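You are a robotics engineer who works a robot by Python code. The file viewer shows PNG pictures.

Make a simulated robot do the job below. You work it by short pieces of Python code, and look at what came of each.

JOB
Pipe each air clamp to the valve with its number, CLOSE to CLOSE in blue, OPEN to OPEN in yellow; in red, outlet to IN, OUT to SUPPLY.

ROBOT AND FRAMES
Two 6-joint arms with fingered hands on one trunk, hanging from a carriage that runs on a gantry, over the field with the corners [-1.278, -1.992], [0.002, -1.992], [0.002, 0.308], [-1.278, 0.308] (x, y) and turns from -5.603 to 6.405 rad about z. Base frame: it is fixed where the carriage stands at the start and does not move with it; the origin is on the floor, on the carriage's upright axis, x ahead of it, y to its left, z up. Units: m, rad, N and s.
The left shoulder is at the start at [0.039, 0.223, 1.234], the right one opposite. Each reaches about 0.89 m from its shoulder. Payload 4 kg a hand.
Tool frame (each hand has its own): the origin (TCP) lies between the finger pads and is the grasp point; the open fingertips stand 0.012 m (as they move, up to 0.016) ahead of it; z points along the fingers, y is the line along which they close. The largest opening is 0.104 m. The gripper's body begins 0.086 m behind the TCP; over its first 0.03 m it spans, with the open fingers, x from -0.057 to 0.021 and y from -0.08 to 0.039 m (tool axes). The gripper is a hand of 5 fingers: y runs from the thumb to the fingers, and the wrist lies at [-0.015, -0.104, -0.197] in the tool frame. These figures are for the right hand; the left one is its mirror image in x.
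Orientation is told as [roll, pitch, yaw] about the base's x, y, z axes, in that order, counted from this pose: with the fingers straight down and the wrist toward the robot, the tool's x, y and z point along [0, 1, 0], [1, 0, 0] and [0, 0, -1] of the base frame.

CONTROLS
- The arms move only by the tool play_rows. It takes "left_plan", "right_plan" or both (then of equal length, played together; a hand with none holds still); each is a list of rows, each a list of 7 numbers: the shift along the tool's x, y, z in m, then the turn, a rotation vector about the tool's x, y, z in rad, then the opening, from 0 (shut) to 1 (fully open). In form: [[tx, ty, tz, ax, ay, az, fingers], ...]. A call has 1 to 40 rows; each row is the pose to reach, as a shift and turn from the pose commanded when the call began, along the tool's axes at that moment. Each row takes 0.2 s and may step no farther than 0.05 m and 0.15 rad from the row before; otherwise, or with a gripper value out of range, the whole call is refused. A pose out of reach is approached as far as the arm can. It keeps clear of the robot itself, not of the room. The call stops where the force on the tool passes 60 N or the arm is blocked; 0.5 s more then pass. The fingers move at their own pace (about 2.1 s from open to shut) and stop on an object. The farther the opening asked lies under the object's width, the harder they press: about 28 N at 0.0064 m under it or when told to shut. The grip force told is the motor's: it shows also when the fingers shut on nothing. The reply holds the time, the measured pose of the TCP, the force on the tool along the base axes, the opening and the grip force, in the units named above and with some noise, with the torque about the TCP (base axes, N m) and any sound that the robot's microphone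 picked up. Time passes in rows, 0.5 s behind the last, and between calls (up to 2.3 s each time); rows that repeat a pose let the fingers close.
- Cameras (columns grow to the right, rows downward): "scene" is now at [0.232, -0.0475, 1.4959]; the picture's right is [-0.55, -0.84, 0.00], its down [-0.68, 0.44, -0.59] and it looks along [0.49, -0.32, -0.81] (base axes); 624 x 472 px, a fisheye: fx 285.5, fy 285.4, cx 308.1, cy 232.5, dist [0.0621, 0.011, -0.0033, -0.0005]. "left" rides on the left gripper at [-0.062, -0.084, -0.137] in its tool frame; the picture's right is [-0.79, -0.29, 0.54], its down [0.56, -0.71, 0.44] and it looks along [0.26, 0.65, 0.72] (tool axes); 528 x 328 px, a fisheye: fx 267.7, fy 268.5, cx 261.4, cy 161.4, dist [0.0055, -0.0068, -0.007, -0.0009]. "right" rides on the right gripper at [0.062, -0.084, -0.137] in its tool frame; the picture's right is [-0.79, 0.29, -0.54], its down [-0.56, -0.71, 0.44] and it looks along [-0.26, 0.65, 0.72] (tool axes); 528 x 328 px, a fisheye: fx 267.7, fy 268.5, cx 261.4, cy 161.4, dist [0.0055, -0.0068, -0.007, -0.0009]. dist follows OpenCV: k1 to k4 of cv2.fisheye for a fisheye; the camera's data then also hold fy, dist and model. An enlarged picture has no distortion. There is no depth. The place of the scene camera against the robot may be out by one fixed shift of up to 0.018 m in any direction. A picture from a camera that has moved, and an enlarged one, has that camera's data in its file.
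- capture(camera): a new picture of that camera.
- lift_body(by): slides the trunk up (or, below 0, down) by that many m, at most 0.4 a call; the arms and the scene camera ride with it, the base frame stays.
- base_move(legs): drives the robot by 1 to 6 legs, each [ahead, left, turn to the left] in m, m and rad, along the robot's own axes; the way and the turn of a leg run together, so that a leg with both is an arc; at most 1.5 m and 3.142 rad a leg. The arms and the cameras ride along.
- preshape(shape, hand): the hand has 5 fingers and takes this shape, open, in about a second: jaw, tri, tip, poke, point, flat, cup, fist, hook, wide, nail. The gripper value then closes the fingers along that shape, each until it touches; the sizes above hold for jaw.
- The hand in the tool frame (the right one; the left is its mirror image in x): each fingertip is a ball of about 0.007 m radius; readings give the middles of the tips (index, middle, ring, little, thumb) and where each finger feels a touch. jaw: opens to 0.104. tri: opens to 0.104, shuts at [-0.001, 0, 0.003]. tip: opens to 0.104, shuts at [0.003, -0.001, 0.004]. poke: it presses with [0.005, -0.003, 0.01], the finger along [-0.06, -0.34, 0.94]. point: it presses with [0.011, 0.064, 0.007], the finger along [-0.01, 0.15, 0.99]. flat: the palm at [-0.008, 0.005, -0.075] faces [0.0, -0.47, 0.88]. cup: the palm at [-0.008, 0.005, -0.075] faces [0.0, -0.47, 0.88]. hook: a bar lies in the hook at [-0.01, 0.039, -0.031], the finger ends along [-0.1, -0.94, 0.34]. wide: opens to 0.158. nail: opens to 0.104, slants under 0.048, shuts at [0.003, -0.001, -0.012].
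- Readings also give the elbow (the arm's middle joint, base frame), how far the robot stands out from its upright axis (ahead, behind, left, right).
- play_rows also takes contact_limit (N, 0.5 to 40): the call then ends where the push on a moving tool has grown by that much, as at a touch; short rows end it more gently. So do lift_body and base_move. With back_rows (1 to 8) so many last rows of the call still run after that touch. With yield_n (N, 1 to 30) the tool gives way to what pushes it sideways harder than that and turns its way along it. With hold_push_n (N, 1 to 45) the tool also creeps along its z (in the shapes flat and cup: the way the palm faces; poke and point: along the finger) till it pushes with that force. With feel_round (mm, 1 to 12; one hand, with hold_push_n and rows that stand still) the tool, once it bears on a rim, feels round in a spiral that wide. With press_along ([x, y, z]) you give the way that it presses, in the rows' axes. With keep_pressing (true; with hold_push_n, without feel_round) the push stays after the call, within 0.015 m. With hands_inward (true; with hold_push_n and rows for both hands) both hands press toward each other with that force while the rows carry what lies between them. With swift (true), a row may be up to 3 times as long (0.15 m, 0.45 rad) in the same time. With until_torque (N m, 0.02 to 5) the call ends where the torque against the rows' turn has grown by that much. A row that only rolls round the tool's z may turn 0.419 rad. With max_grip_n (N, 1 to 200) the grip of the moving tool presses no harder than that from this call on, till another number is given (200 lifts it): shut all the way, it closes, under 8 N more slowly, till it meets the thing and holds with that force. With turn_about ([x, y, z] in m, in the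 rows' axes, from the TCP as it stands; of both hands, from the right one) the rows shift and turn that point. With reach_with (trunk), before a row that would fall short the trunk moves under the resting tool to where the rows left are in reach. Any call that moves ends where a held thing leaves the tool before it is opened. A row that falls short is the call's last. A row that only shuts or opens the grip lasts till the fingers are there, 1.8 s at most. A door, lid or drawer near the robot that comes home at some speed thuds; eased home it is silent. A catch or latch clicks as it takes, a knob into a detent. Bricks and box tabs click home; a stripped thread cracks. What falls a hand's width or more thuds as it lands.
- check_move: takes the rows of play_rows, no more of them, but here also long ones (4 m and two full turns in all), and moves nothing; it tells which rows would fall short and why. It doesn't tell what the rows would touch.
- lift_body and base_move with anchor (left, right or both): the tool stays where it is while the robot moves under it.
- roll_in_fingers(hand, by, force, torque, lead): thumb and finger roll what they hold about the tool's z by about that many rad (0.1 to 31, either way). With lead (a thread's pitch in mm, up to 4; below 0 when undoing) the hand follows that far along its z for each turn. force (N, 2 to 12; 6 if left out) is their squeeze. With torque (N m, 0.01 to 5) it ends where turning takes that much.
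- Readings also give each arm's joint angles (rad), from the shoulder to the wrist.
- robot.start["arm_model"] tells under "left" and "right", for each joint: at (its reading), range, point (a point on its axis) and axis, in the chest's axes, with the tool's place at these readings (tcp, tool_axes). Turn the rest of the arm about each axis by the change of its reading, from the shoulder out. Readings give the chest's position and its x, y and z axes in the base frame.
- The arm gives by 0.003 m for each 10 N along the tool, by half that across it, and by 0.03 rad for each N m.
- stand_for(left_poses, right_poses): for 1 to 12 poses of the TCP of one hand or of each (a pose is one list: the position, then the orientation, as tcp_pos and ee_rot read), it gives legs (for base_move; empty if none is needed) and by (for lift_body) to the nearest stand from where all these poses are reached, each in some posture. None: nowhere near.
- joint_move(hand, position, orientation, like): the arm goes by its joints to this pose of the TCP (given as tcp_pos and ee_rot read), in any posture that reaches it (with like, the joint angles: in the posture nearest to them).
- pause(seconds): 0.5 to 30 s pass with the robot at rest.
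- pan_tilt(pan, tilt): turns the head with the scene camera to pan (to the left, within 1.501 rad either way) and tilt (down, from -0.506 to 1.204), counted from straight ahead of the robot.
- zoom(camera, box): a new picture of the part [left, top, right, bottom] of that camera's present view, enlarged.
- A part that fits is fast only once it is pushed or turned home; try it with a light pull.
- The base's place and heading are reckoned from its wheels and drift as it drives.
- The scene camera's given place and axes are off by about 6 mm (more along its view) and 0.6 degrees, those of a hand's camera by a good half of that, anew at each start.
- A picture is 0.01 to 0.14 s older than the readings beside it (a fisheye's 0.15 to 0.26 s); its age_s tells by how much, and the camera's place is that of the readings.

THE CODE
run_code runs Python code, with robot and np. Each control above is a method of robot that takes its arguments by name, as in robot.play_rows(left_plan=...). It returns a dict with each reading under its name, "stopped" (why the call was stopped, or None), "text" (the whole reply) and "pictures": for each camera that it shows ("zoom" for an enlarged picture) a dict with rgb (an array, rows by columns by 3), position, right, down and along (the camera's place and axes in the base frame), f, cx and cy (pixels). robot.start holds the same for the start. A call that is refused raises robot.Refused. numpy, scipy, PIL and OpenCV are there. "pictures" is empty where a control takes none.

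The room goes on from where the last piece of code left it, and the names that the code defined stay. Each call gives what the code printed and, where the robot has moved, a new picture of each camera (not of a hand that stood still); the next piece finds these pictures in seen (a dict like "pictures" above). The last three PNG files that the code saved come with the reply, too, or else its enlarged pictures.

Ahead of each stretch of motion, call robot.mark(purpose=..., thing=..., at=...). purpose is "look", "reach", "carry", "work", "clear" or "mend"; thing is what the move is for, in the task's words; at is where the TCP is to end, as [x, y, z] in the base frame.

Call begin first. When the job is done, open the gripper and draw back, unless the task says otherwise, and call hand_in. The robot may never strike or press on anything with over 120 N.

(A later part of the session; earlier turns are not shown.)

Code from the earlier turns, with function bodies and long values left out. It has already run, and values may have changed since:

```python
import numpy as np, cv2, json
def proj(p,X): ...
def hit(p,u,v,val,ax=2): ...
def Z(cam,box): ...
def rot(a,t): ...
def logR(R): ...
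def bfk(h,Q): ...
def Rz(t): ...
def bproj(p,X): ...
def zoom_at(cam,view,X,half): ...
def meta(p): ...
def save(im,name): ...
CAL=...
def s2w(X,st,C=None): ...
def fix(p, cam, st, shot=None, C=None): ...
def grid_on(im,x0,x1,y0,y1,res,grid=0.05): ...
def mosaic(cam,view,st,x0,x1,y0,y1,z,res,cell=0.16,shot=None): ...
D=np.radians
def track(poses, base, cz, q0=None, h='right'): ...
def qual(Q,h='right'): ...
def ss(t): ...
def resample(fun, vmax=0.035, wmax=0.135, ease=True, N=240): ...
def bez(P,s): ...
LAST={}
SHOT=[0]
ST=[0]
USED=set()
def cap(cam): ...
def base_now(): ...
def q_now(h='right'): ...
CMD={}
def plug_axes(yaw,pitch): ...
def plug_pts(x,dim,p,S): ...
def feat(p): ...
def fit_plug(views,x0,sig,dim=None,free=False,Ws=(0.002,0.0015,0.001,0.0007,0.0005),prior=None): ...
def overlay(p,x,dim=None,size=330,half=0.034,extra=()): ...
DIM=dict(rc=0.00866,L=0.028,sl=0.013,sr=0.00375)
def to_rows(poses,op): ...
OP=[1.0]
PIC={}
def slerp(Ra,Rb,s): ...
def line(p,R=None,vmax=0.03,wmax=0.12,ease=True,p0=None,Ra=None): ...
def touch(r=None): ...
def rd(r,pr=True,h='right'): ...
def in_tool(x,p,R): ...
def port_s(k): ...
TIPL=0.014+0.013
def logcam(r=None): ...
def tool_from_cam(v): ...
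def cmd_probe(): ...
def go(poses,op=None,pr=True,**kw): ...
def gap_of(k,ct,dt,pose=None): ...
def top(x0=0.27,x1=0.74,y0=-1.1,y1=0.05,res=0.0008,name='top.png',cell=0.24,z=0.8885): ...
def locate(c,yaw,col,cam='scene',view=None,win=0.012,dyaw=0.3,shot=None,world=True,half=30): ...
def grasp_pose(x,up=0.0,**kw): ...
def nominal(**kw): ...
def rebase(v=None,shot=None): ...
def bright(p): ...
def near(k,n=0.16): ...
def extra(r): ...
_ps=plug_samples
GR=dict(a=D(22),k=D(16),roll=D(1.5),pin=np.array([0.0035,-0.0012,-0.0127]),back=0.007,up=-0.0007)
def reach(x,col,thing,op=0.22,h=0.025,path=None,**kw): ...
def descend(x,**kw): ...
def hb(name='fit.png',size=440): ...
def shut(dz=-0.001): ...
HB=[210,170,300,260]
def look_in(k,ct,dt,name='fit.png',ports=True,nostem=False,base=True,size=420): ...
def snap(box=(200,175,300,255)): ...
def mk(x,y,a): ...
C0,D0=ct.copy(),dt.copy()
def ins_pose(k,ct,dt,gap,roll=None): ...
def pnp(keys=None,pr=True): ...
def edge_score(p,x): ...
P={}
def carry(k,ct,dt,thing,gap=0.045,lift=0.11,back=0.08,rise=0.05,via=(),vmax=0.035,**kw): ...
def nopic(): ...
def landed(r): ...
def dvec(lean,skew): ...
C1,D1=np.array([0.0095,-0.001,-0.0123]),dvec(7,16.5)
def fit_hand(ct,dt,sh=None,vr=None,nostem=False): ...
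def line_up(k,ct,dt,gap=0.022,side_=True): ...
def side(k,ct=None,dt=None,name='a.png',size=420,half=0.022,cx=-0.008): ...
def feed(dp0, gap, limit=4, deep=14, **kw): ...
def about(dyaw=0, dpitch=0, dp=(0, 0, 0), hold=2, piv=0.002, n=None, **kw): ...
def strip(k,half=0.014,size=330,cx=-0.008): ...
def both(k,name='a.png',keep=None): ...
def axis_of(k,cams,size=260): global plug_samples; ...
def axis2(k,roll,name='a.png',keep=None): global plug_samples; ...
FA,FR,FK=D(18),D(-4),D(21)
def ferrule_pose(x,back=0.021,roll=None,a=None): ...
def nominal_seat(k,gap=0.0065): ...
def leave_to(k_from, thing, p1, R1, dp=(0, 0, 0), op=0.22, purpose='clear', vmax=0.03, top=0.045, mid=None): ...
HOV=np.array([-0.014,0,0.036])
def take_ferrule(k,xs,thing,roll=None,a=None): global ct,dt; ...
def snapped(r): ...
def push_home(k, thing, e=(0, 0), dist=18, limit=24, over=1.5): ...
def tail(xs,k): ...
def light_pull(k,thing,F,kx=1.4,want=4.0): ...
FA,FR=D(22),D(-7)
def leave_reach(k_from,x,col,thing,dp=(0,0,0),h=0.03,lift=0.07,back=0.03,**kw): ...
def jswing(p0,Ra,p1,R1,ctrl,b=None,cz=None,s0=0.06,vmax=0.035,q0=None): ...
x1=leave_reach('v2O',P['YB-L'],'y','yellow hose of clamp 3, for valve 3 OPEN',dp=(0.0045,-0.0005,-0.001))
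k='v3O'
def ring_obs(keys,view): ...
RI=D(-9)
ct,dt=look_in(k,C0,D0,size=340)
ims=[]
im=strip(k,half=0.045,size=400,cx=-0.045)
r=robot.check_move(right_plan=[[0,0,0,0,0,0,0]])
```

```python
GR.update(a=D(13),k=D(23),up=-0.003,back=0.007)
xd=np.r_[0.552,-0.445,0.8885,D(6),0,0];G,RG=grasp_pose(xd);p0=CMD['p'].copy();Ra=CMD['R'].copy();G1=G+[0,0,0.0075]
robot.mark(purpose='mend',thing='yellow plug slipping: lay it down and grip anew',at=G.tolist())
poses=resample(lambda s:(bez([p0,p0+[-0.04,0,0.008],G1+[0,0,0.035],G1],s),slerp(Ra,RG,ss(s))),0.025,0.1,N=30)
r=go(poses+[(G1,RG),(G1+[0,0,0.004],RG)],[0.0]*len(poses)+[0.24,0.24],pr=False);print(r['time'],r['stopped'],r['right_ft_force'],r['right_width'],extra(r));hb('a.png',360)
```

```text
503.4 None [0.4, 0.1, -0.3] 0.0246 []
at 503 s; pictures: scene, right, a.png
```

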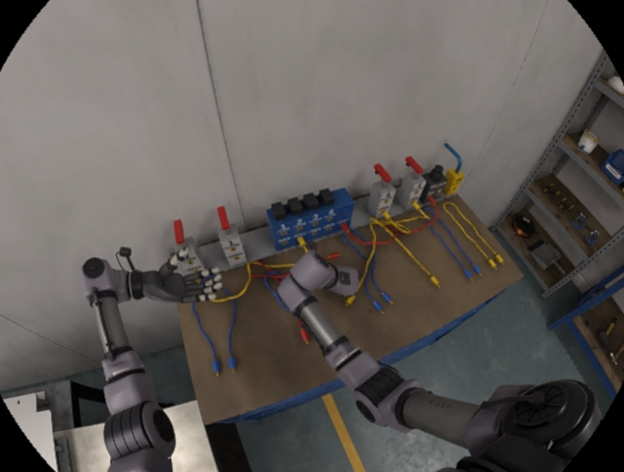

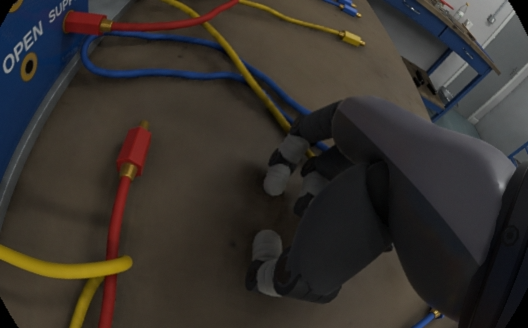

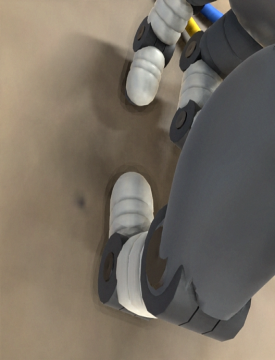

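```python
top(0.35,0.74,-0.9,-0.35,res=0.0008,name='top.png')
view=cap('scene');Pp=hit(fix(view,'scene',ST[0]),350.,301.,0.8885);print(Pp)
best=None
for a_ in(110,135,160):
    x,z=locate(Pp[:2],D(a_),'y',view=view,win=0.012,dyaw=0.25,world=False)
```

```text
[ 0.4758 -0.4497  0.8885]
plug scene [ 0.4797 -0.4538  0.8883] yaw 120.5 pitch 0.3 inl 0.74 score 1.24
plug scene [ 0.4796 -0.4539  0.8883] yaw 120.4 pitch 0.1 inl 0.82 score 1.24
plug scene [ 0.4851 -0.4577  0.8883] yaw 143.6 pitch 0.0 inl 0.41 score 0.66
at 503 s; pictures: top.png
```

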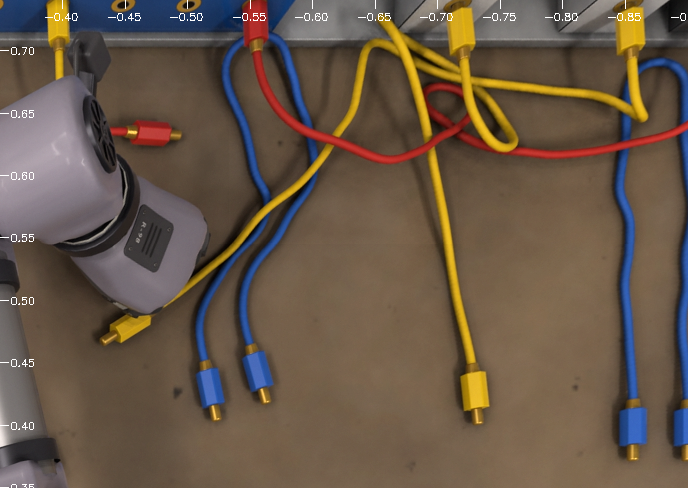

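```python
x,z=locate(Pp[:2],D(122),'y',view=view,win=0.012,dyaw=0.2,world=False);x[3]%=2*np.pi
GR.update(a=D(12),k=D(24),up=-0.003,back=0.006)
G,RG=grasp_pose(x);p0=CMD['p'].copy();p1=G+[0,0,0.03]
poses=jswing(p0,CMD['R'].copy(),p1,RG,[p0+[0,0,0.05],p1+[0,0,0.03]],s0=0.1)
x1=reach(x,'y','yellow hose of clamp 3, for valve 3 OPEN',path=poses);x1[3]%=2*np.pi
r=descend(x1);hb('a.png',300)
if landed(r):
    r=shut(0 if r['right_mean force'][2]>4.5 else -0.0012);hb('a.png',300)
```

```text
plug scene [ 0.4796 -0.454   0.8883] yaw 120.2 pitch 0.0 inl 0.83 score 1.24
rows 18 qual (np.float64(0.31), 0.12)
t 507.5 stop None | tcp [ 0.4829 -0.4617  0.901 ] F [0.0, 0.8, 0.3] w 0.0242 g 0.0 q [-0.19  0.42  1.96  0.45 -1.13  0.32] cz 1.3904
   off aim mm [-0.3 -1.7 -1.1] mrad [ 3.9  7.8 -5.2]
   camera pose - aim mm [0.3 0.4 0.7] [ 1.3  7.2 -6.7]
plug right [ 0.4794 -0.4528  0.8883] yaw 121.9 pitch 0.1 inl 0.59 score 1.28
   vs scene mm [-0.2  1.2 -0. ] deg 1.8
t 509.5  tcp [0.485, -0.4601, 0.8744] aim [ 0.4831 -0.4587  0.8721] mean F [-1.66, 1.17, 6.1] T [0.0, -0.07, -0.02]
   tips [[0.007, 0.0161, -0.0133], [-0.0106, -0.0045, -0.0469], [0.0015, -0.0192, -0.0125]] touch [[0.0028, 0.0183, -0.0054], None, None, None, [-0.0038, -0.0123, -0.0066]]
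t 510.8  tcp [0.4845, -0.4614, 0.874] F [0.8, 0.9, 2.5] [0.48, 0.62, 5.37] w 0.013 grip 28.3 []
   tips [[0.0071, 0.0101, -0.0142], [-0.0101, -0.0033, -0.0497], [-0.0015, -0.0121, -0.0149]] touch [[0.005, 0.0071, -0.0132], None, None, None, [0.0009, -0.0071, -0.0148]]
at 511 s; pictures: scene, right, fit.png, a.png
```

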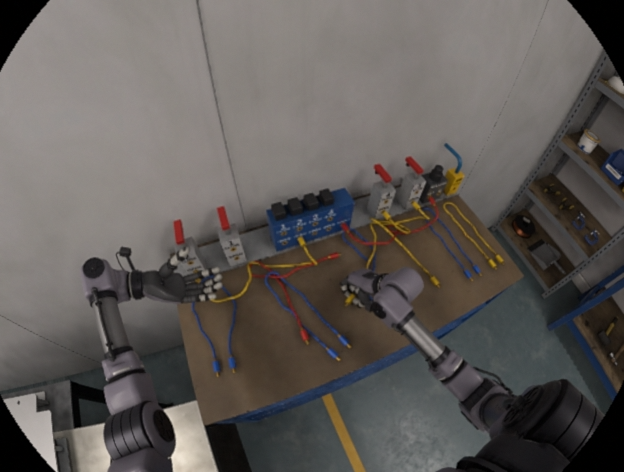

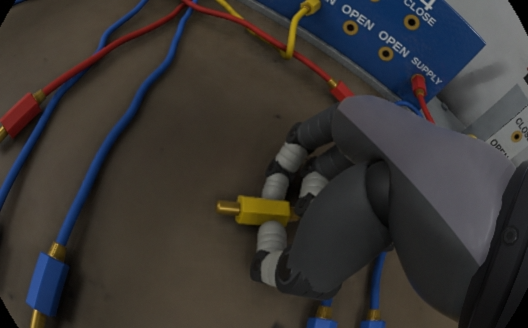

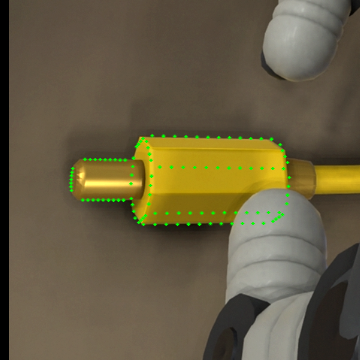

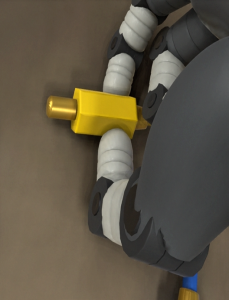

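```python
ct,dt=look_in(k,C1,D1,ports=False,base=False,size=340)
T=np.array(LAST['right_fingertips']);m=(T[0]+T[4])/2;print('axis at the pinch minus tips mid, mm',np.round((ct+dt*((m-ct)@dt)-m)*1000,1))
```

```text
held [ 10.1  -4.4 -12.6] tip [ 34.6 -14.3  -6.7] lean 12.7 skew 22.0 | tip rel port [-243.8    6.1  -37.8] yaw,pitch [120.   -0.6] [(0.76, 0.83, -0.6), (0.76, 0.82, -0.6), (0.76, 0.86, -0.7)]
axis at the pinch minus tips mid, mm [-0.2 -0.4  0.1]
at 511 s; pictures: fit.png
```

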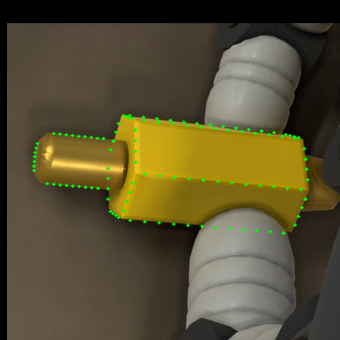

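```python
ctp,dtp=np.array([0.009,-0.0045,-0.011]),dvec(14,28)
r=carry(k,ctp,dtp,'yellow hose to valve 3 OPEN',gap=0.032,lift=0.07,back=0.07,rise=0.03)
ct,dt=look_in(k,ctp,dtp,size=340);print('tip by reading now',gap_of(k,ct,dt));z=side(k,ct,dt,half=0.03,cx=-0.022)
```

```text
carry rows [(19, (np.float64(0.28), 0.23)), (20, (np.float64(0.35), 0.23))]
t 515.1  F [-0.1, -0.4, 0.0] w 0.0097 grip 12.8 []
pnp ['v3C', 'v3O', 'v4C', 'v4O'] shift mm [-1.9  1.9  0.4] rms 1.06
held [ 7.3 -1.6 -8.1] tip [ 30.1 -10.1   3.6] lean 25.6 skew 20.3 | tip rel port [-35.9  -4.1 -10. ] yaw,pitch [-5.  -7.9] [(0.76, 0.8, -7.9), (0.75, 0.78, -7.8), (0.75, 0.8, -7.8)]
tip by reading now [-33.9  -6.5 -11. ]
side view: px/mm 7.0 1 mm to the left looks like dz -0.48
at 519 s; pictures: scene, right, fit.png, a.png
```

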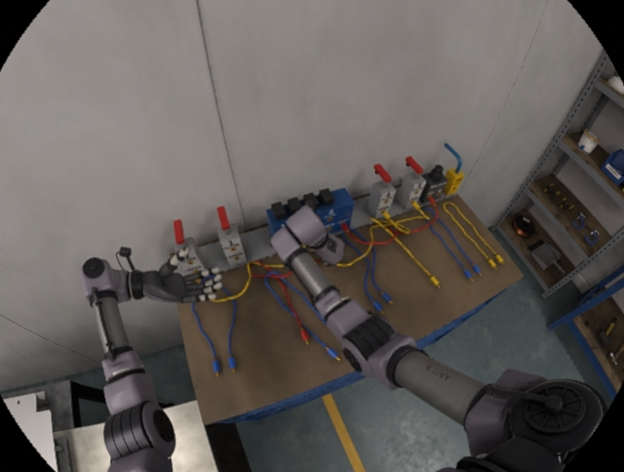

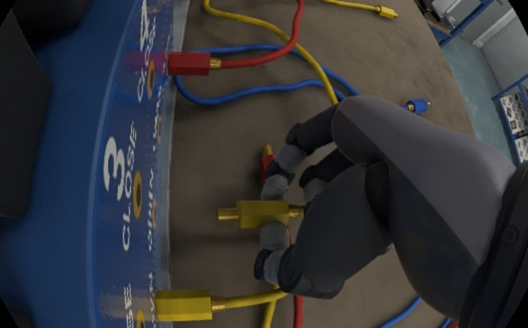

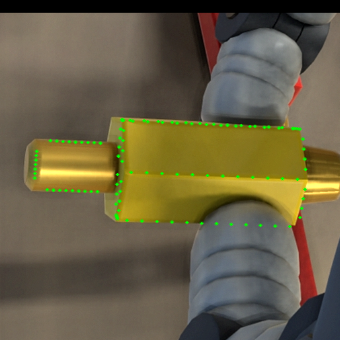

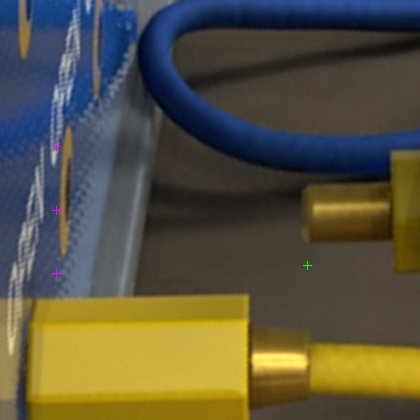

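```python
def ring_find(zf,j,win=0.005):
    X,yw=port_s(j);n=np.linalg.norm(X-zf['position']);an=np.linspace(0,2*np.pi,48,endpoint=False)
    im=cv2.GaussianBlur(zf['rgb'].astype(np.float32),(0,0),0.8);g=(im[...,0]-im[...,2])/(im.sum(2)+10)
    ring=lambda rs:bproj(zf,np.array([X+Rz(yw)@[0,r_*np.cos(a),r_*np.sin(a)] for r_ in rs for a in an]))
    A=ring((0.0056,0.0068,0.0079));B=ring((0.0099,0.011));u=bproj(zf,X);E=ring((0.0087,));ax=np.linalg.svd(E-u)[2][1];B=np.vstack([B,E+np.sign((E-u)@ax)[:,None]*ax*3.5])
    if j=='AIR':g=-np.log(im.sum(2)+10)*0.3;A=ring((0.001,0.002,0.003));B=ring((0.0099,0.011))
    if min(A.min(),B.min())<3 or max(A.max(),B.max())>g.shape[0]-3:return None
    w=int(zf['f']*win/n);K_=np.zeros(g.shape,np.float32)
    for Pq,wt in((A,1/len(A)),(B,-1/len(B))):
        for q in Pq:K_[int(round(q[1])),int(round(q[0]))]+=wt
    ys,xs_=np.nonzero(K_);y0,y1,x0,x1=ys.min(),ys.max()+1,xs_.min(),xs_.max()+1;gp=cv2.copyMakeBorder(g.astype(np.float32),w,w,w,w,cv2.BORDER_REPLICATE)
    S=cv2.GaussianBlur(cv2.matchTemplate(gp[y0:y1+2*w,x0:x1+2*w],K_[y0:y1,x0:x1],cv2.TM_CCORR),(0,0),0.7);iy,ix=np.unravel_index(S.argmax(),S.shape)
    return np.array([ix-w,iy-w],float),float(S.max()),n
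def front_score(p,x):
    S=_ps(x,DIM,p);S=S[((S[:,0]==0)&(S[:,2]>0.2))|((S[:,0]==1)&(S[:,2]>0))|(S[:,0]>=2)];P_,T=plug_pts(x,DIM,p,S);uv=bproj(p,P_);t=bproj(p,P_+T*1e-3)-uv;n=np.c_[-t[:,1],t[:,0]];n/=np.linalg.norm(n,axis=1)[:,None]+1e-12
    m=(uv[:,None]+np.array([-1.6,1.6])[None,:,None]*n[:,None]).astype(np.float32);F=cv2.remap(feat(p),m[...,0],m[...,1],cv2.INTER_LINEAR,borderMode=cv2.BORDER_REPLICATE)
    w=S[:,4]*np.where(S[:,0]==2,1.5,1);return float((w*np.tanh(np.linalg.norm(F[:,1]-F[:,0],axis=1)/0.5)).sum()/w.sum())
def vary_tip(x,p,dl,da):
    d=plug_axes(x[3],x[4])[0];t=x[:3]+0.018*d;v=p['position']-t;v/=np.linalg.norm(v);ax=np.cross(d,v);ax/=np.linalg.norm(ax);d=rot(ax,da)@d
    return np.r_[t+v*dl-0.018*d,x[3]+(np.arctan2(d[1],d[0])-x[3]+np.pi)%(2*np.pi)-np.pi,np.arcsin(d[2]),x[5]]
def look2(k,ct,dt,name='fit.png',ports=True,sh=None):
    st=ST[0];X,yw=port_s(k)
    if ports:sh,vr=pnp(near(k,0.12) if k[0] in 'vS' else near(k,0.15))
    else:vr=cap('right')
    vl=fix(cap('left'),'left',st);pose=tool_from_cam(fix(vr,'right',st,sh,dict(CAL,right=np.zeros(6))));pt,Rt=pose;c=pt+Rt@ct;n=np.linalg.norm(X-vl['position'])
    zl=fix(zoom_at('left',vl,(X+c)/2,int(max(18,(np.linalg.norm(X-c)/2+0.022)/n*268))),'left',st);zr=fix(Z('right',HB),'right',st,sh);CMD['p'],CMD['R']=pt.copy(),Rt.copy()
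    du,sr,n=ring_find(zl,k);zl['position']=zl['position']-(zl['right']*du[0]+zl['down']*du[1])*n/zl['f']
    def xx(c,d,dv=0,dy=0,ro=0):c=pt+Rt@c+zr['down']*dv;d=Rt@d;return np.r_[c,np.arctan2(d[1],d[0])+D(dy),np.arcsin(d[2]),ro]
    sg=np.r_[.003,.003,.003,.15,.1,.5];f=lambda x0:(lambda x:(edge_score(zr,x),x))(fit_plug([zr],x0,sg,Ws=(0.003,0.002,0.001,0.0005))[0])
    C=[f(xx(c_,d_,0,0,r_)) for c_,d_ in((ct,dt),(C0,D0),(C1,D1)) for r_ in(0,0.35,0.7)]
    if max(a[0] for a in C)<0.70:C+=[f(xx(ct,dt,dv,dy,r_)) for dy in(-12,-5,5,12) for dv in(-0.004,0,0.004) for r_ in(0,0.5)]
    x0=max(C,key=lambda a:a[0])[1];G_=[(front_score(zl,vary_tip(x0,zr,dl,D(da))+[dx,0,0,0,0,0]),dl,da,dx) for dl in np.arange(-0.008,0.0081,0.0007) for da in range(-16,17,4) for dx in(-0.001,0.0005,0.002)]
    G_.sort(reverse=True);_,dl,da,dx=G_[0];G_=[(front_score(zl,vary_tip(x0,zr,dl+a,D(da+b_))+[dx+e,0,0,0,0,0]),dl+a,da+b_,dx+e) for a in np.arange(-0.0009,0.001,0.0003) for b_ in range(-4,5) for e in(-0.0005,0,0.0005)];sl,dl,da,dx=max(G_)
    x1=vary_tip(x0,zr,dl,D(da));x=x1
    for r_ in(0,0.25,-0.25):
        y=fit_plug([zr],x1+[0,0,0,0,0,r_],np.r_[.003,.003,.00003,.1,.001,.3],Ws=(0.0015,0.001,0.0005))[0]
        if r_==0 or edge_score(zr,y)>edge_score(zr,x):x=y
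    c_,d_=in_tool(x,pt,Rt);T=np.array(LAST['right_fingertips']);m=(T[0]+T[4])/2
    print('held',np.round(c_*1000,1),'lean %.1f skew %.1f'%(np.degrees(np.arcsin(d_[2])),np.degrees(np.arctan2(-d_[1],d_[0]))),'low by %.1f'%((c_+d_*((m-c_)@d_)-m)[2]*1000),'| tip rel port',gap_of(k,c_,d_,pose),'reading',gap_of(k,c_,d_),'yaw,pitch',np.round(np.degrees([x[3]-yw,x[4]]),1),'| scores right %.2f left %.2f ring %.2f dl %.1f dx %.1f'%(edge_score(zr,x),sl,sr,dl*1000,dx*1000))
    # side picture, upright, with the model on it
    half=max(0.022,np.linalg.norm(X-c)/2+0.006);size=340;g=np.linspace(half,-half,size);cx=0.006-half;Pg=X+np.stack(np.broadcast_arrays(g[None,:]+cx,0*g[None,:],g[:,None]),-1);uv=bproj(zl,Pg.reshape(-1,3)).reshape(size,size,2).astype(np.float32)
    im=cv2.remap(zl['rgb'],uv[...,0],uv[...,1],cv2.INTER_CUBIC);im=np.clip(im*(200/np.percentile(im,97)),0,255).astype(np.uint8);S=_ps(x,DIM,zl);Pm=plug_pts(x+[dx,0,0,0,0,0],DIM,zl,S)[0]
    for Q,col in[(q,(0,255,0)) for q in Pm]+[(X+[0,0,a*0.009],(255,0,255)) for a in(-1,0,1)]:
        d=Q-zl['position'];Q=zl['position']+d*(X[1]-zl['position'][1])/d[1]-X;cv2.circle(im,(int((size/2-(Q[0]-cx)/half*size/2)*4),int((size/2-Q[2]/half*size/2)*4)),4 if col[0]==0 else 7,col,-1,cv2.LINE_AA,2)
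    save(np.hstack([overlay(bright(zr),x,size=size,half=0.027),im]),name);return c_,d_
ct,dt=look2(k,ctp,dtp)
```

```text
pnp ['v3C', 'v3O', 'v4C', 'v4O'] shift mm [-1.9  2.   0.6] rms 1.08
held [ 8.7 -4.1 -9.9] lean 20.6 skew 28.3 low by 1.3 | tip rel port [-34.    0.3  -4.2] reading [-31.9  -2.4  -5.3] yaw,pitch [ 1.4 -1.7] | scores right 0.69 left 0.78 ring 0.23 dl 5.3 dx 1.0
at 523 s; pictures: fit.png
```

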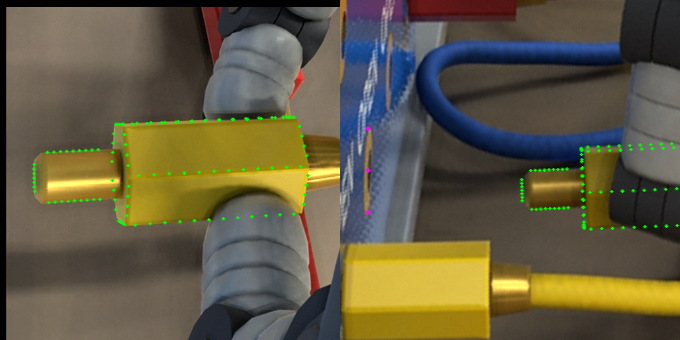

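```python
def left_box(k):
    vl=fix(cap('left'),'left',ST[0]);X,yw=port_s(k);n=np.linalg.norm(X-vl['position']);h=int(max(16,0.034/n*268));u,v=proj(vl,X+[-0.014,0,0]);return [int(u-h),int(v-h),int(u-h)+2*h,int(v-h)+2*h]
def quick(k,xw,sh,box):
    st=ST[0];X,yw=port_s(k);zl=fix(Z('left',box),'left',st);zr=fix(Z('right',HB),'right',st,sh)
    du,sr,n=ring_find(zl,k);zl['position']=zl['position']-(zl['right']*du[0]+zl['down']*du[1])*n/zl['f']
    C=[fit_plug([zr],xw+[0,dy,0,dy*25,0,0],np.r_[.002,.003,.00003,.12,.001,.1],Ws=(0.002,0.001,0.0005))[0] for dy in(-0.001,0.0015)];x0=max(C,key=lambda x:edge_score(zr,x))
    sl,dl,dx=max((front_score(zl,vary_tip(x0,zr,dl,0)+[dx,0,0,0,0,0]),dl,dx) for dl in np.arange(-0.004,0.0041,0.0004) for dx in(-0.001,0,0.001,0.002));x=vary_tip(x0,zr,dl,0)
    e=Rz(-yw)@(x[:3]+TIPL*plug_axes(x[3],x[4])[0]-X)*1000;return e,x,zr,zl,(edge_score(zr,x),sl,sr,dl*1000,dx)
def show_quick(k,x,zr,zl,dx,name='fit.png',size=300):
    X,yw=port_s(k);half=0.022;g=np.linspace(half,-half,size);cx=-0.012;Pg=X+np.stack(np.broadcast_arrays(g[None,:]+cx,0*g[None,:],g[:,None]),-1);uv=bproj(zl,Pg.reshape(-1,3)).reshape(size,size,2).astype(np.float32)
    im=cv2.remap(zl['rgb'],uv[...,0],uv[...,1],cv2.INTER_CUBIC);im=np.clip(im*(200/np.percentile(im,97)),0,255).astype(np.uint8);S=_ps(x,DIM,zl);Pm=plug_pts(x+[dx,0,0,0,0,0],DIM,zl,S)[0]
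    for Q,col in[(q,(0,255,0)) for q in Pm]+[(X+[0,0,a*0.009],(255,0,255)) for a in(-1,0,1)]:
        d=Q-zl['position'];Q=zl['position']+d*(X[1]-zl['position'][1])/d[1]-X;cv2.circle(im,(int((size/2-(Q[0]-cx)/half*size/2)*4),int((size/2-Q[2]/half*size/2)*4)),4 if col[0]==0 else 7,col,-1,cv2.LINE_AA,2)
    save(np.hstack([overlay(bright(zr),x,size=size,half=0.027),im,strip(k,half=0.022,size=size,cx=-0.012)]),name)
def enter(k,thing,roll,gap=7,lead=0.0,yaw=-2,ybias=-0.3,limit=5):
    sh=SHOT[0];box=left_box(k);X,yw=port_s(k);p1,R1=ins_pose(k,ct,dt,gap/1000);Rr=Rz(D(yaw));tp=p1+R1@(ct+TIPL*dt);p1=tp+Rr@(p1-tp)+[0,lead/1000,0];R1=Rr@R1
    robot.mark(purpose='work',thing=thing,at=ins_pose(k,ct,dt,-0.006)[0].tolist())
    r=go(line(p1,R1,vmax=0.016,wmax=0.1),0.0,pr=False,max_grip_n=18);d=R1@dt
    e,x,zr,zl,info=quick(k,np.r_[p1+R1@ct,np.arctan2(d[1],d[0]),np.arcsin(d[2]),roll],sh,box)
    print('t',r['time'],'quick: tip',np.round(e,1),'yaw,pitch',np.round(np.degrees([x[3]-yw,x[4]]),1),'scores',np.round(info[:4],2))
    if np.abs(e[1:]).max()<5 and info[0]>0.5 and info[1]>0.5:r=feed((0,-e[1]+ybias,-e[2]),-e[0],limit=limit,deep=13)
    else:r=None
    show_quick(k,x,zr,zl,info[4]);return r
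PIT=D(2);r=enter(k,'yellow plug into valve 3 OPEN',roll=D(28),lead=-2.0)
```

```text
t 526.6 quick: tip [-7.1 -0.9 -0.4] yaw,pitch [-1.8  2. ] scores [ 0.69  0.68  0.15 -0.4 ]
feed t 529.9 stopped in row 9 ( of 11 F [-0.3, -0.3, 0.1] grip 18.2 tip [ 8.  -3.5 -0.8] []
at 530 s; pictures: scene, right, fit.png
```

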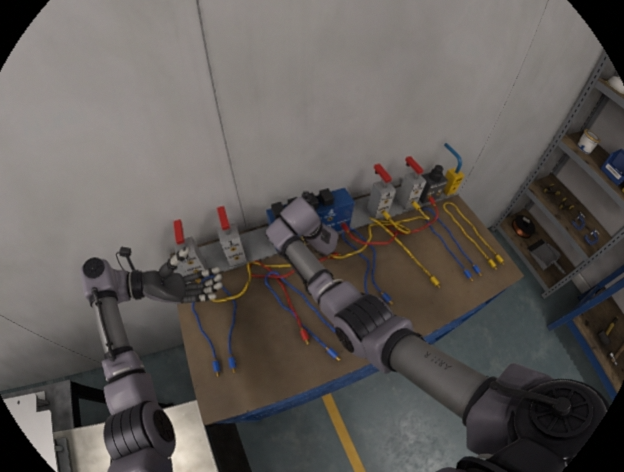

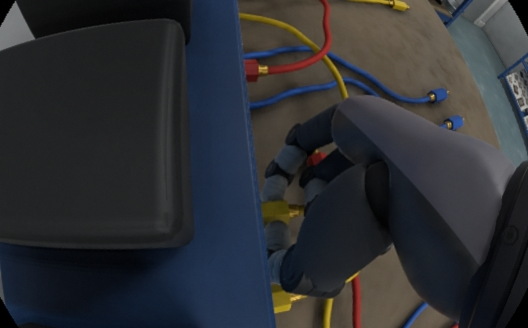

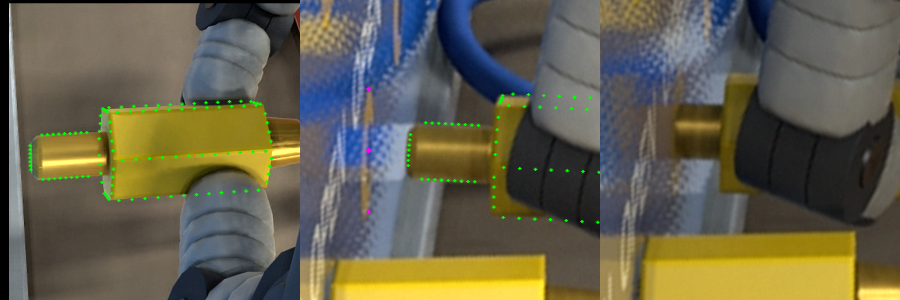

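```python
F=push_home(k,'yellow plug in valve 3 OPEN',(0,0),dist=18,limit=21);touch();both(k)
```

```text
push t 532.6 stopped in row 11 (right hand) F [-20.62  -0.51   2.47] grip 28.4 tip [14.5 -4.2 -3.7] []
   tips [[0.0069, 0.0108, -0.0121], [-0.0097, -0.0015, -0.0591], [-0.0066, -0.0085, -0.0156]] touch [[0.005, 0.0066, -0.013], None, None, None, [-0.0041, -0.0051, -0.0157]]
at 533 s; pictures: scene, right, a.png
```

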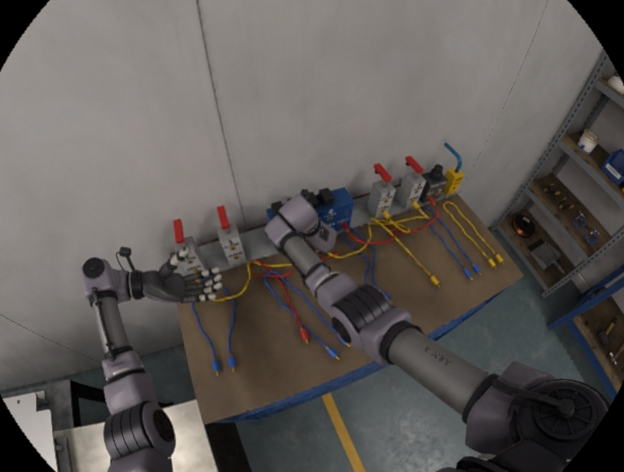

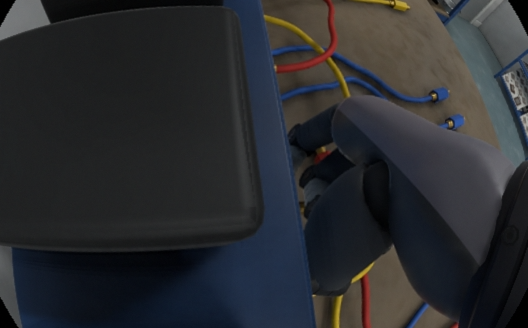

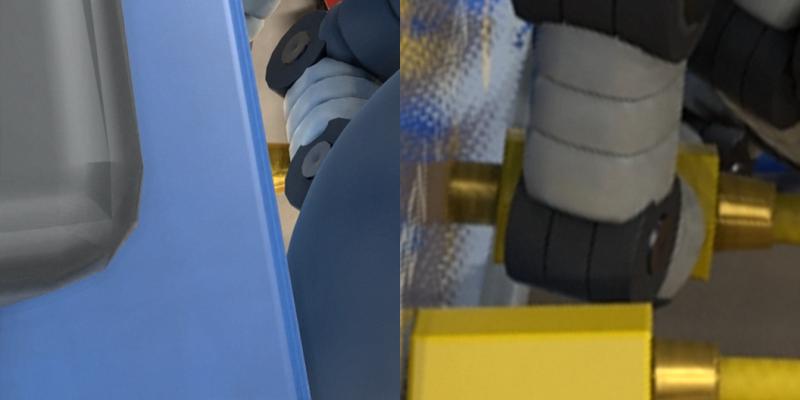

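```python
BIAS=np.array([0.0015,-0.0025,-0.0008])
def play(poses,op=None,pr=True,**kw):
    op=OP[0] if op is None else op
    rows=to_rows(poses,op);r=rd(robot.play_rows(right_plan=rows,**kw),pr);OP[0]=rows[-1][6]
    if r['stopped'] is None:CMD['p'],CMD['R']=poses[-1][0].copy(),poses[-1][1].copy()
    else:
        import re
        m=re.search(r'row (\d+)',r['stopped']);i=min(len(poses),int(m.group(1)) if m else len(poses))-1;OP[0]=rows[i][6]
        CMD['R']=poses[i][1].copy();CMD['p']=cmd_probe()-BIAS
    for k_,v in r.get('pictures',{}).items():PIC[k_]=v
    return r
def set_bias():
    BIAS[:]=cmd_probe()-CMD['p'];print('   aim minus true, mm',np.round(BIAS*1000,1))
R1=Rz(D(-2))@ins_pose(k,ct,dt,0.0)[1];print('load turned the hand by deg',np.round(np.degrees(logR(CMD['R']@R1.T)),1));CMD['R']=R1;pm=CMD['p'].copy();CMD['p']=cmd_probe()-BIAS;print('aim minus reading',np.round((CMD['p']+BIAS-pm)*1000,1))
def to_ferrule(k,thing,F,x=None,kx=1.25,op=0.22):
    global ct,dt
    x=nominal_seat(k) if x is None else x;G,RG=ferrule_pose(x);G=G+[0,0.0005,0.002];pa=CMD['p'].copy();Ra=CMD['R'].copy();u=np.array([F[0]/kx,0,F[0]*0.05])/1000;p0=pa+u
    robot.mark(purpose='work',thing=thing+': press home',at=(G+[0.008,0,0]).tolist());n=int(np.ceil(abs(u[0])/0.006))
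    un=[(pa+u*(i+1)/n,Ra) for i in range(n)];poses=un+[(p0,Ra)]+resample(lambda s:(p0+(G-p0)*s,slerp(Ra,RG,s)),0.008,0.07,ease=False,N=20)
    r=go(poses,[0.0]*n+[op]*(len(poses)-n),pr=False);logcam();dt=nominal(a=FA,k=FK)[1];ct=GR['pin']+dt*0.021;print('t',r['time'],r['stopped'] or '','F',r['right_ft_force'],r.get('right_touch'),'tip',gap_of(k,ct,dt));return r
xe=nominal_seat(k);xe[3]+=D(2);xe[4]=D(3);xe[:3]=port_s(k)[0]-0.0207*plug_axes(xe[3],xe[4])[0]
r=to_ferrule(k,'yellow plug in valve 3 OPEN',F,xe);USED.add(k)
sh,vr=pnp(near(k,0.12));pa=CMD['p'].copy();rebase(vr,sh);print('true minus my aim',np.round((CMD['p']-pa)*1000,1));set_bias();a_=axis2(k,D(28))
```

```text
load turned the hand by deg [-0.2  0.6 -0.6]
aim minus reading [5.5 1.3 2.2]
t 535.1  F [0.8, 0.7, 0.4] None tip [ 6.4 -4.  -4. ]
pnp ['v3C', 'v4C'] shift mm [-1.   1.3 -1.3] rms 0.75
true minus my aim [ 0.1 -2.  -2.1]
   aim minus true, mm [ 1.  -0.7  1. ]
axis yaw 0.7 pitch 1.2
at 535 s; pictures: scene, right, a.png
```

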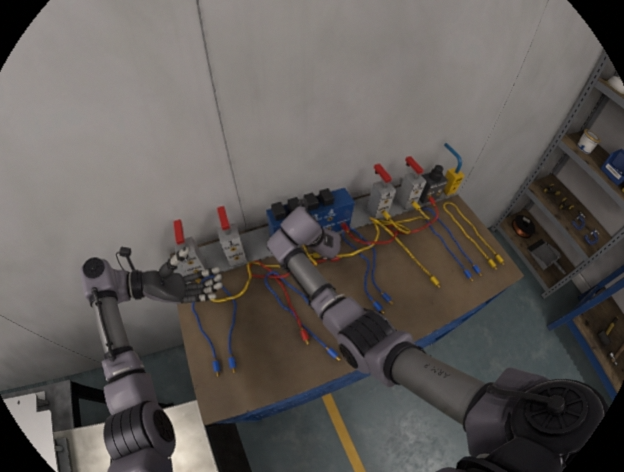

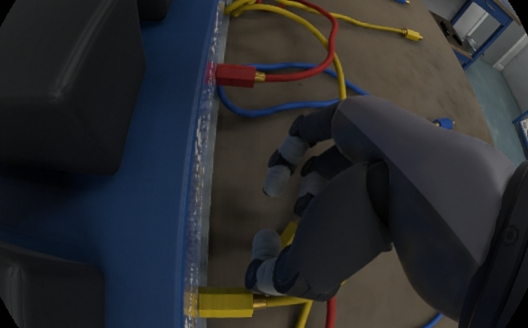

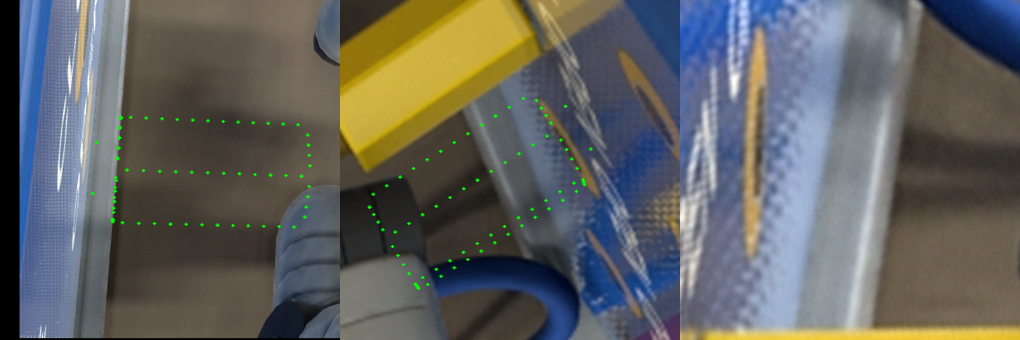

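```python
USED.discard(k)
vl=fix(cap('left'),'left',ST[0]);z=fix(zoom_at('left',vl,np.array([0.63,-0.44,0.89]),60),'left',ST[0])
g=np.arange(0,0.24,0.0004);Pg=np.stack(np.broadcast_arrays(0.74-g[:,None],-0.32-g[None,:],0.8885),-1);uv=bproj(z,Pg.reshape(-1,3)).reshape(len(g),len(g),2).astype(np.float32)
im=cv2.remap(z['rgb'],uv[...,0],uv[...,1],cv2.INTER_CUBIC);save(grid_on(np.clip(im*1.5,0,255).astype(np.uint8),0.5,0.74,-0.56,-0.32,0.0004),'a.png')
save(np.clip(bright(z)['rgb']*1.3,0,255).astype(np.uint8),'b.png')
```

```text
at 535 s; pictures: a.png, b.png
```

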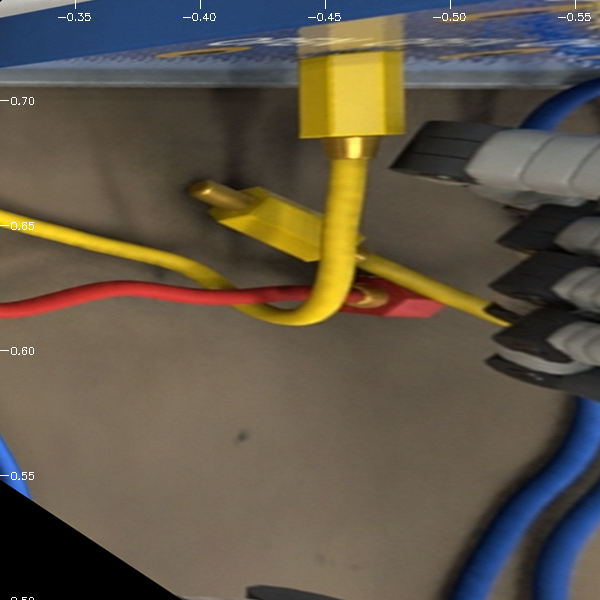

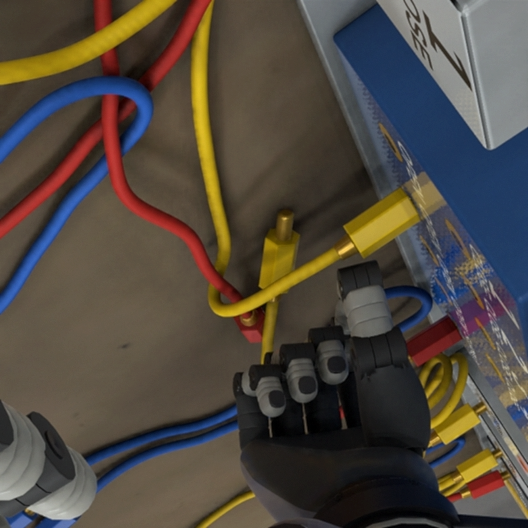

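```python
x=mk(0.649,-0.428,62);GR.update(a=D(10),k=D(24),up=-0.003,back=0.005)
G,RG=grasp_pose(x);p0=CMD['p'].copy();p1=G+[0,0,0.066];b,cz=base_now();print(qual(track([(p1,RG),(G,RG)],b,cz)))
poses=jswing(p0,CMD['R'].copy(),p1,RG,[p0+[-0.005,0,0.035]],s0=0.35,vmax=0.02)
robot.mark(purpose='mend',thing='yellow plug that dropped out of valve 3 OPEN',at=G.tolist())
r=go(poses,0.2,pr=False);print(r['time'],r['stopped'],r['right_ft_force']);logcam();v=rebase()
x1,z=locate(x[:2],x[3],'y',cam='right',view=v,win=0.012,dyaw=0.3,world=False,half=70);save(overlay(bright(z),x1,size=640,half=0.062),'fit.png')
```

```text
(np.float64(0.42), 0.2)
537.7 None [0.4, 0.5, -1.2]
plug right [ 0.652  -0.4251  0.8883] yaw 60.0 pitch -0.7 inl 0.78 score 1.34
at 538 s; pictures: scene, right, fit.png
```

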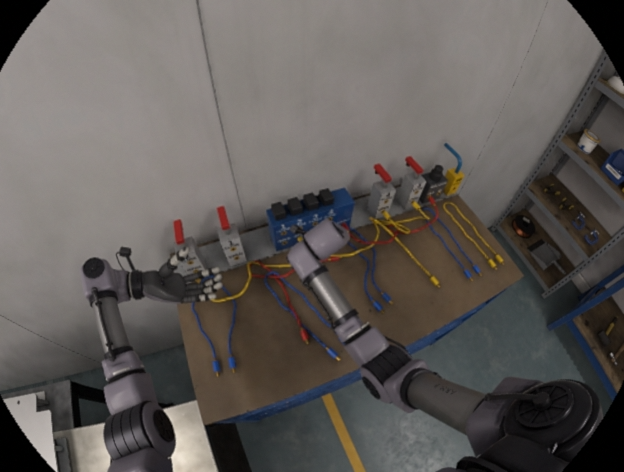

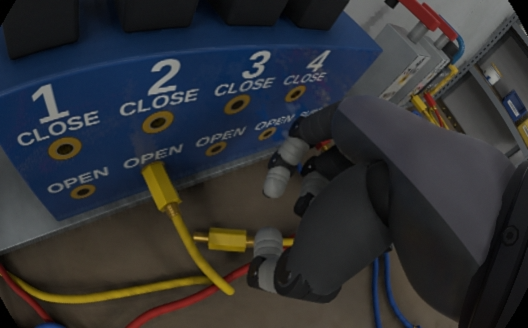

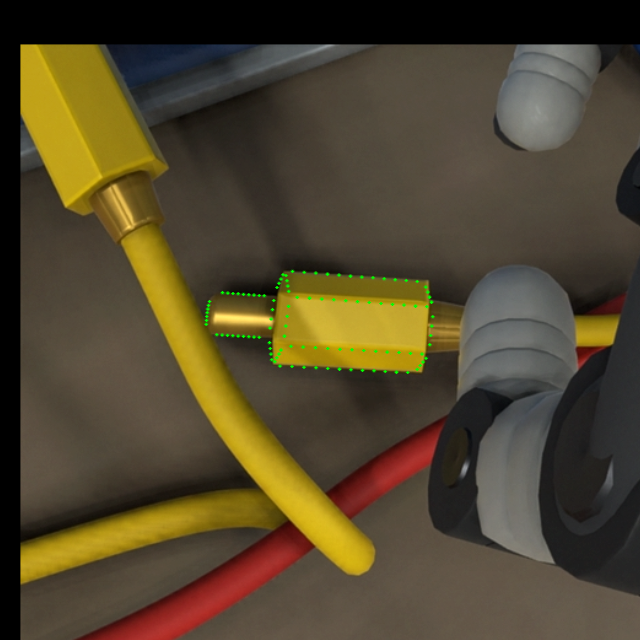

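```python
import inspect
nopic()
```

```text
at 538 s; pictures: n.png
```

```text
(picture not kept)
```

```python
nopic()
```

```text
at 538 s; pictures: n.png
```

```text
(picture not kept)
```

```python
print(GR,RI,PIT,FA,FR,FK,HOV,TIPL,CMD,x1)
nopic()
```

```text
{'a': np.float64(0.17453292519943295), 'k': np.float64(0.4188790204786391), 'roll': np.float64(0.026179938779914945), 'pin': array([ 0.0035, -0.0012, -0.0127]), 'back': 0.005, 'up': -0.003} -0.15707963267948966 0.03490658503988659 0.3839724354387525 -0.12217304763960307 0.3665191429188092 [-0.014  0.     0.036] 0.027 {'p': array([ 0.6474, -0.435 ,  0.9392]), 'R': array([[ 0.7777,  0.6192,  0.1087],
       [ 0.6048, -0.7841,  0.1393],
       [ 0.1715, -0.0426, -0.9843]])} [ 0.652  -0.4251  0.8883  1.0467 -0.0122 -0.1842]
at 538 s; pictures: n.png
```

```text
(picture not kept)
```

```python
v=cap('right');save(bright(v)['rgb'] if isinstance(bright(v),dict) else bright(v),'r.png')
s=cap('scene');save(s['rgb'],'s.png')
top(0.5,0.74,-0.58,-0.30,res=0.0004)
print(LAST['text'])
```

```text
time: 537.7
left_tcp_pos: [0.5959, -0.1134, 1.1243]
left_ee_rot: [2.927, 1.228, -1.795]
left_ft_force: [-0.3, -0.2, 0.5]
left_torque: [0.01, 0.03, 0.02]
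left_width: 0.1037
left_grip_force: 0.0
left_shape: jaw
left_fingertips: [[-0.0106, 0.0573, 0.0025], [0.0099, 0.0586, 0.0045], [0.0316, 0.0593, -0.0004], [0.055, 0.0549, -0.0179], [-0.0005, -0.0594, 0.0024]]
left_joint angles: [0.869, -0.08, 0.0, 0.878, 1.239, -1.81, 1.758]
left_elbow: [0.2734, 0.0445, 1.1934]
right_tcp_pos: [0.6476, -0.4357, 0.9381]
right_ee_rot: [0.172, 0.041, -0.902]
right_ft_force: [0.4, 0.5, -1.2]
right_torque: [0.01, 0.0, 0.02]
right_width: 0.02
right_grip_force: 0.1
right_shape: nail
right_fingertips: [[0.0065, 0.0166, -0.0119], [-0.0098, -0.0041, -0.0463], [-0.0263, -0.0062, -0.0551], [-0.0423, -0.0102, -0.0612], [0.0013, -0.0184, -0.0134]]
right_joint angles: [0.394, 0.016, 0.0, 1.351, -0.459, -1.337, 1.176]
right_elbow: [0.2408, -0.3939, 1.0823]
right joints allow a turn about the tool's z of: [1.396, -2.793]
trunk travel left (down, up): [-0.563, 0.237]
robot x, y, heading: [-0.0016, -0.2102, 0.205]
stands out: [0.725, 0.094, 0.283, 0.41]
chest position: [-0.0008, -0.2103, 1.3902]
chest axes: [[0.9799, 0.1997, 0.0001], [-0.1997, 0.9799, 0.0001], [-0.0001, -0.0001, 1.0]]
head pan, tilt: [-0.578, 0.944]
at 538 s; pictures: r.png, s.png, top.png
```

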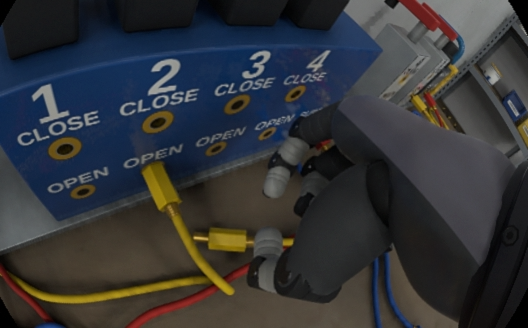

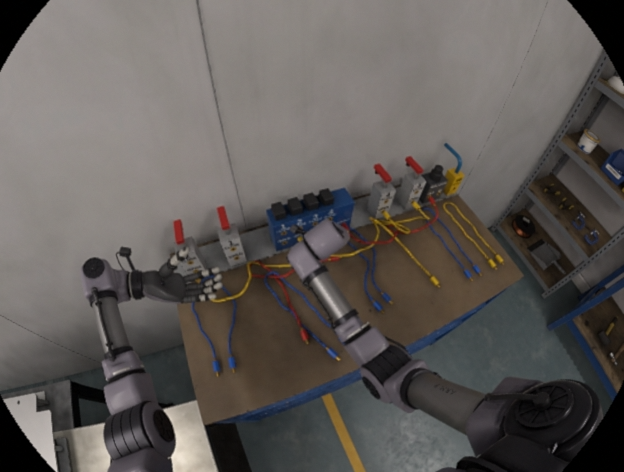

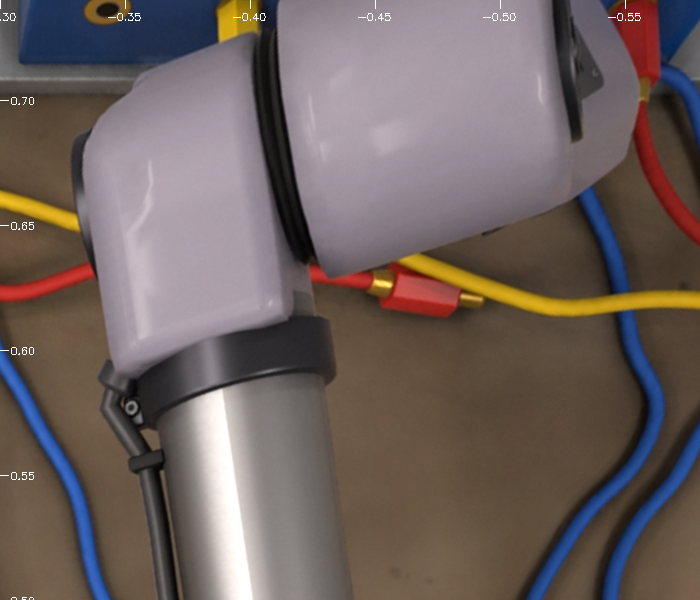

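```python
G,RG=grasp_pose(x1);T=np.array(LAST['right_fingertips']);Pw=G+T@RG.T;print(np.round(Pw,4))
im=mosaic('right',cap('right'),ST[0],0.58,0.72,-0.50,-0.36,0.8835,0.0002,cell=0.07)
im=grid_on(np.clip(im*1.8,0,255).astype(np.uint8),0.58,0.72,-0.50,-0.36,0.0002)
im=np.array(im)
for p in Pw[[0,4]]:
    pw=s2w(p,ST[0]);cv2.circle(im,(int((-0.36-pw[1])/0.0002),int((0.72-pw[0])/0.0002)),35,(0,255,0),1)
save(im,'top.png')
```

```text
[[ 0.6625 -0.4419  0.8842]
 [ 0.6334 -0.4394  0.9163]
 [ 0.6181 -0.4485  0.9223]
 [ 0.6022 -0.4553  0.9258]
 [ 0.6374 -0.417   0.8865]]
at 538 s; pictures: top.png
```

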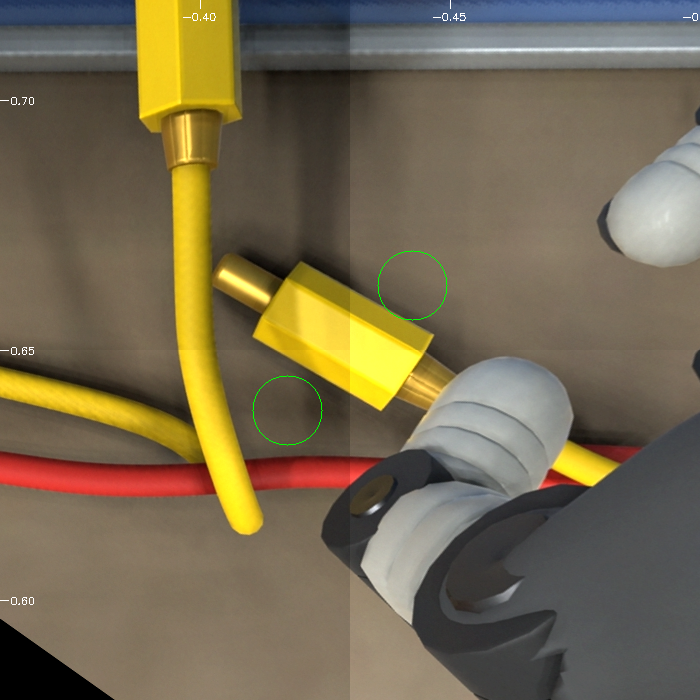

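```python
k='v3O';G,RG=grasp_pose(x1);robot.mark(purpose='mend',thing='dropped yellow plug of clamp 3',at=G.tolist())
r=descend(x1);print(landed(r))
if landed(r):r=shut()
v=cap('right');save(bright(Z('right',HB))['rgb'],'r.png')
```

```text
t 540.4  tcp [0.6505, -0.4311, 0.8779] aim [ 0.6488 -0.4307  0.8722] mean F [-1.69, 1.28, 10.79] T [0.16, 0.24, -0.01]
   tips [[0.0065, 0.0166, -0.0119], [-0.0098, -0.0041, -0.0463], [0.0002, -0.0192, -0.0129]] touch None
False
at 540 s; pictures: scene, right, r.png
```

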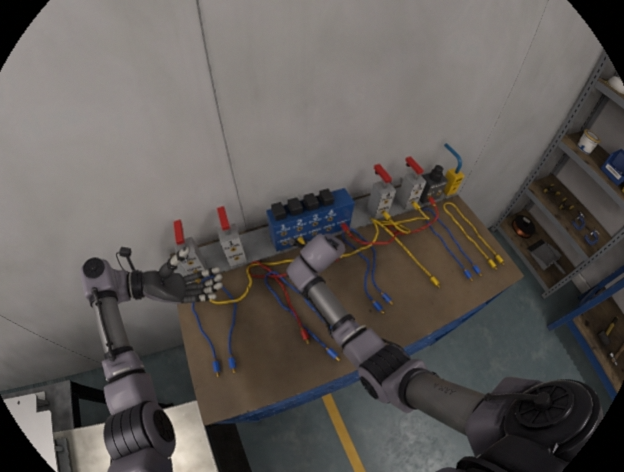

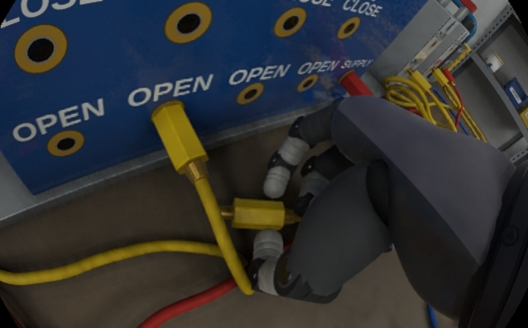

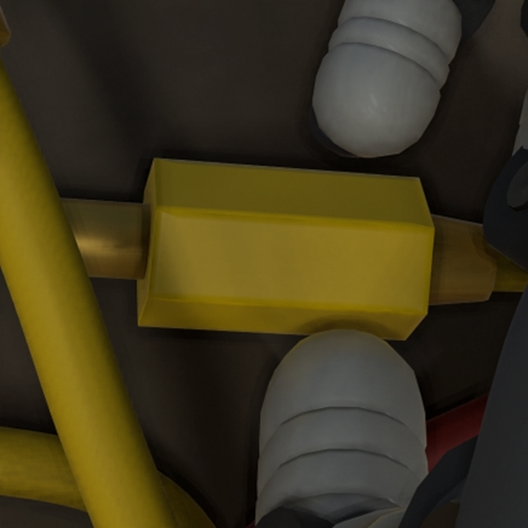

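```python
r=shut(dz=0.0)
save(bright(Z('right',HB))['rgb'],'r.png');print(r['right_torque'])
```

```text
t 542.1  tcp [0.6502, -0.4298, 0.8775] F [0.5, 3.0, 10.2] [-1.03, 1.47, 9.95] w 0.0077 grip 27.6 []
   tips [[0.0059, 0.0063, -0.0144], [-0.0095, -0.0037, -0.0531], [-0.0024, -0.0162, -0.0138]] touch [[0.0045, 0.001, -0.0139], None, None, None, [-0.0004, -0.0124, -0.0131]]
[0.14, 0.21, -0.04]
at 542 s; pictures: scene, right, r.png
```

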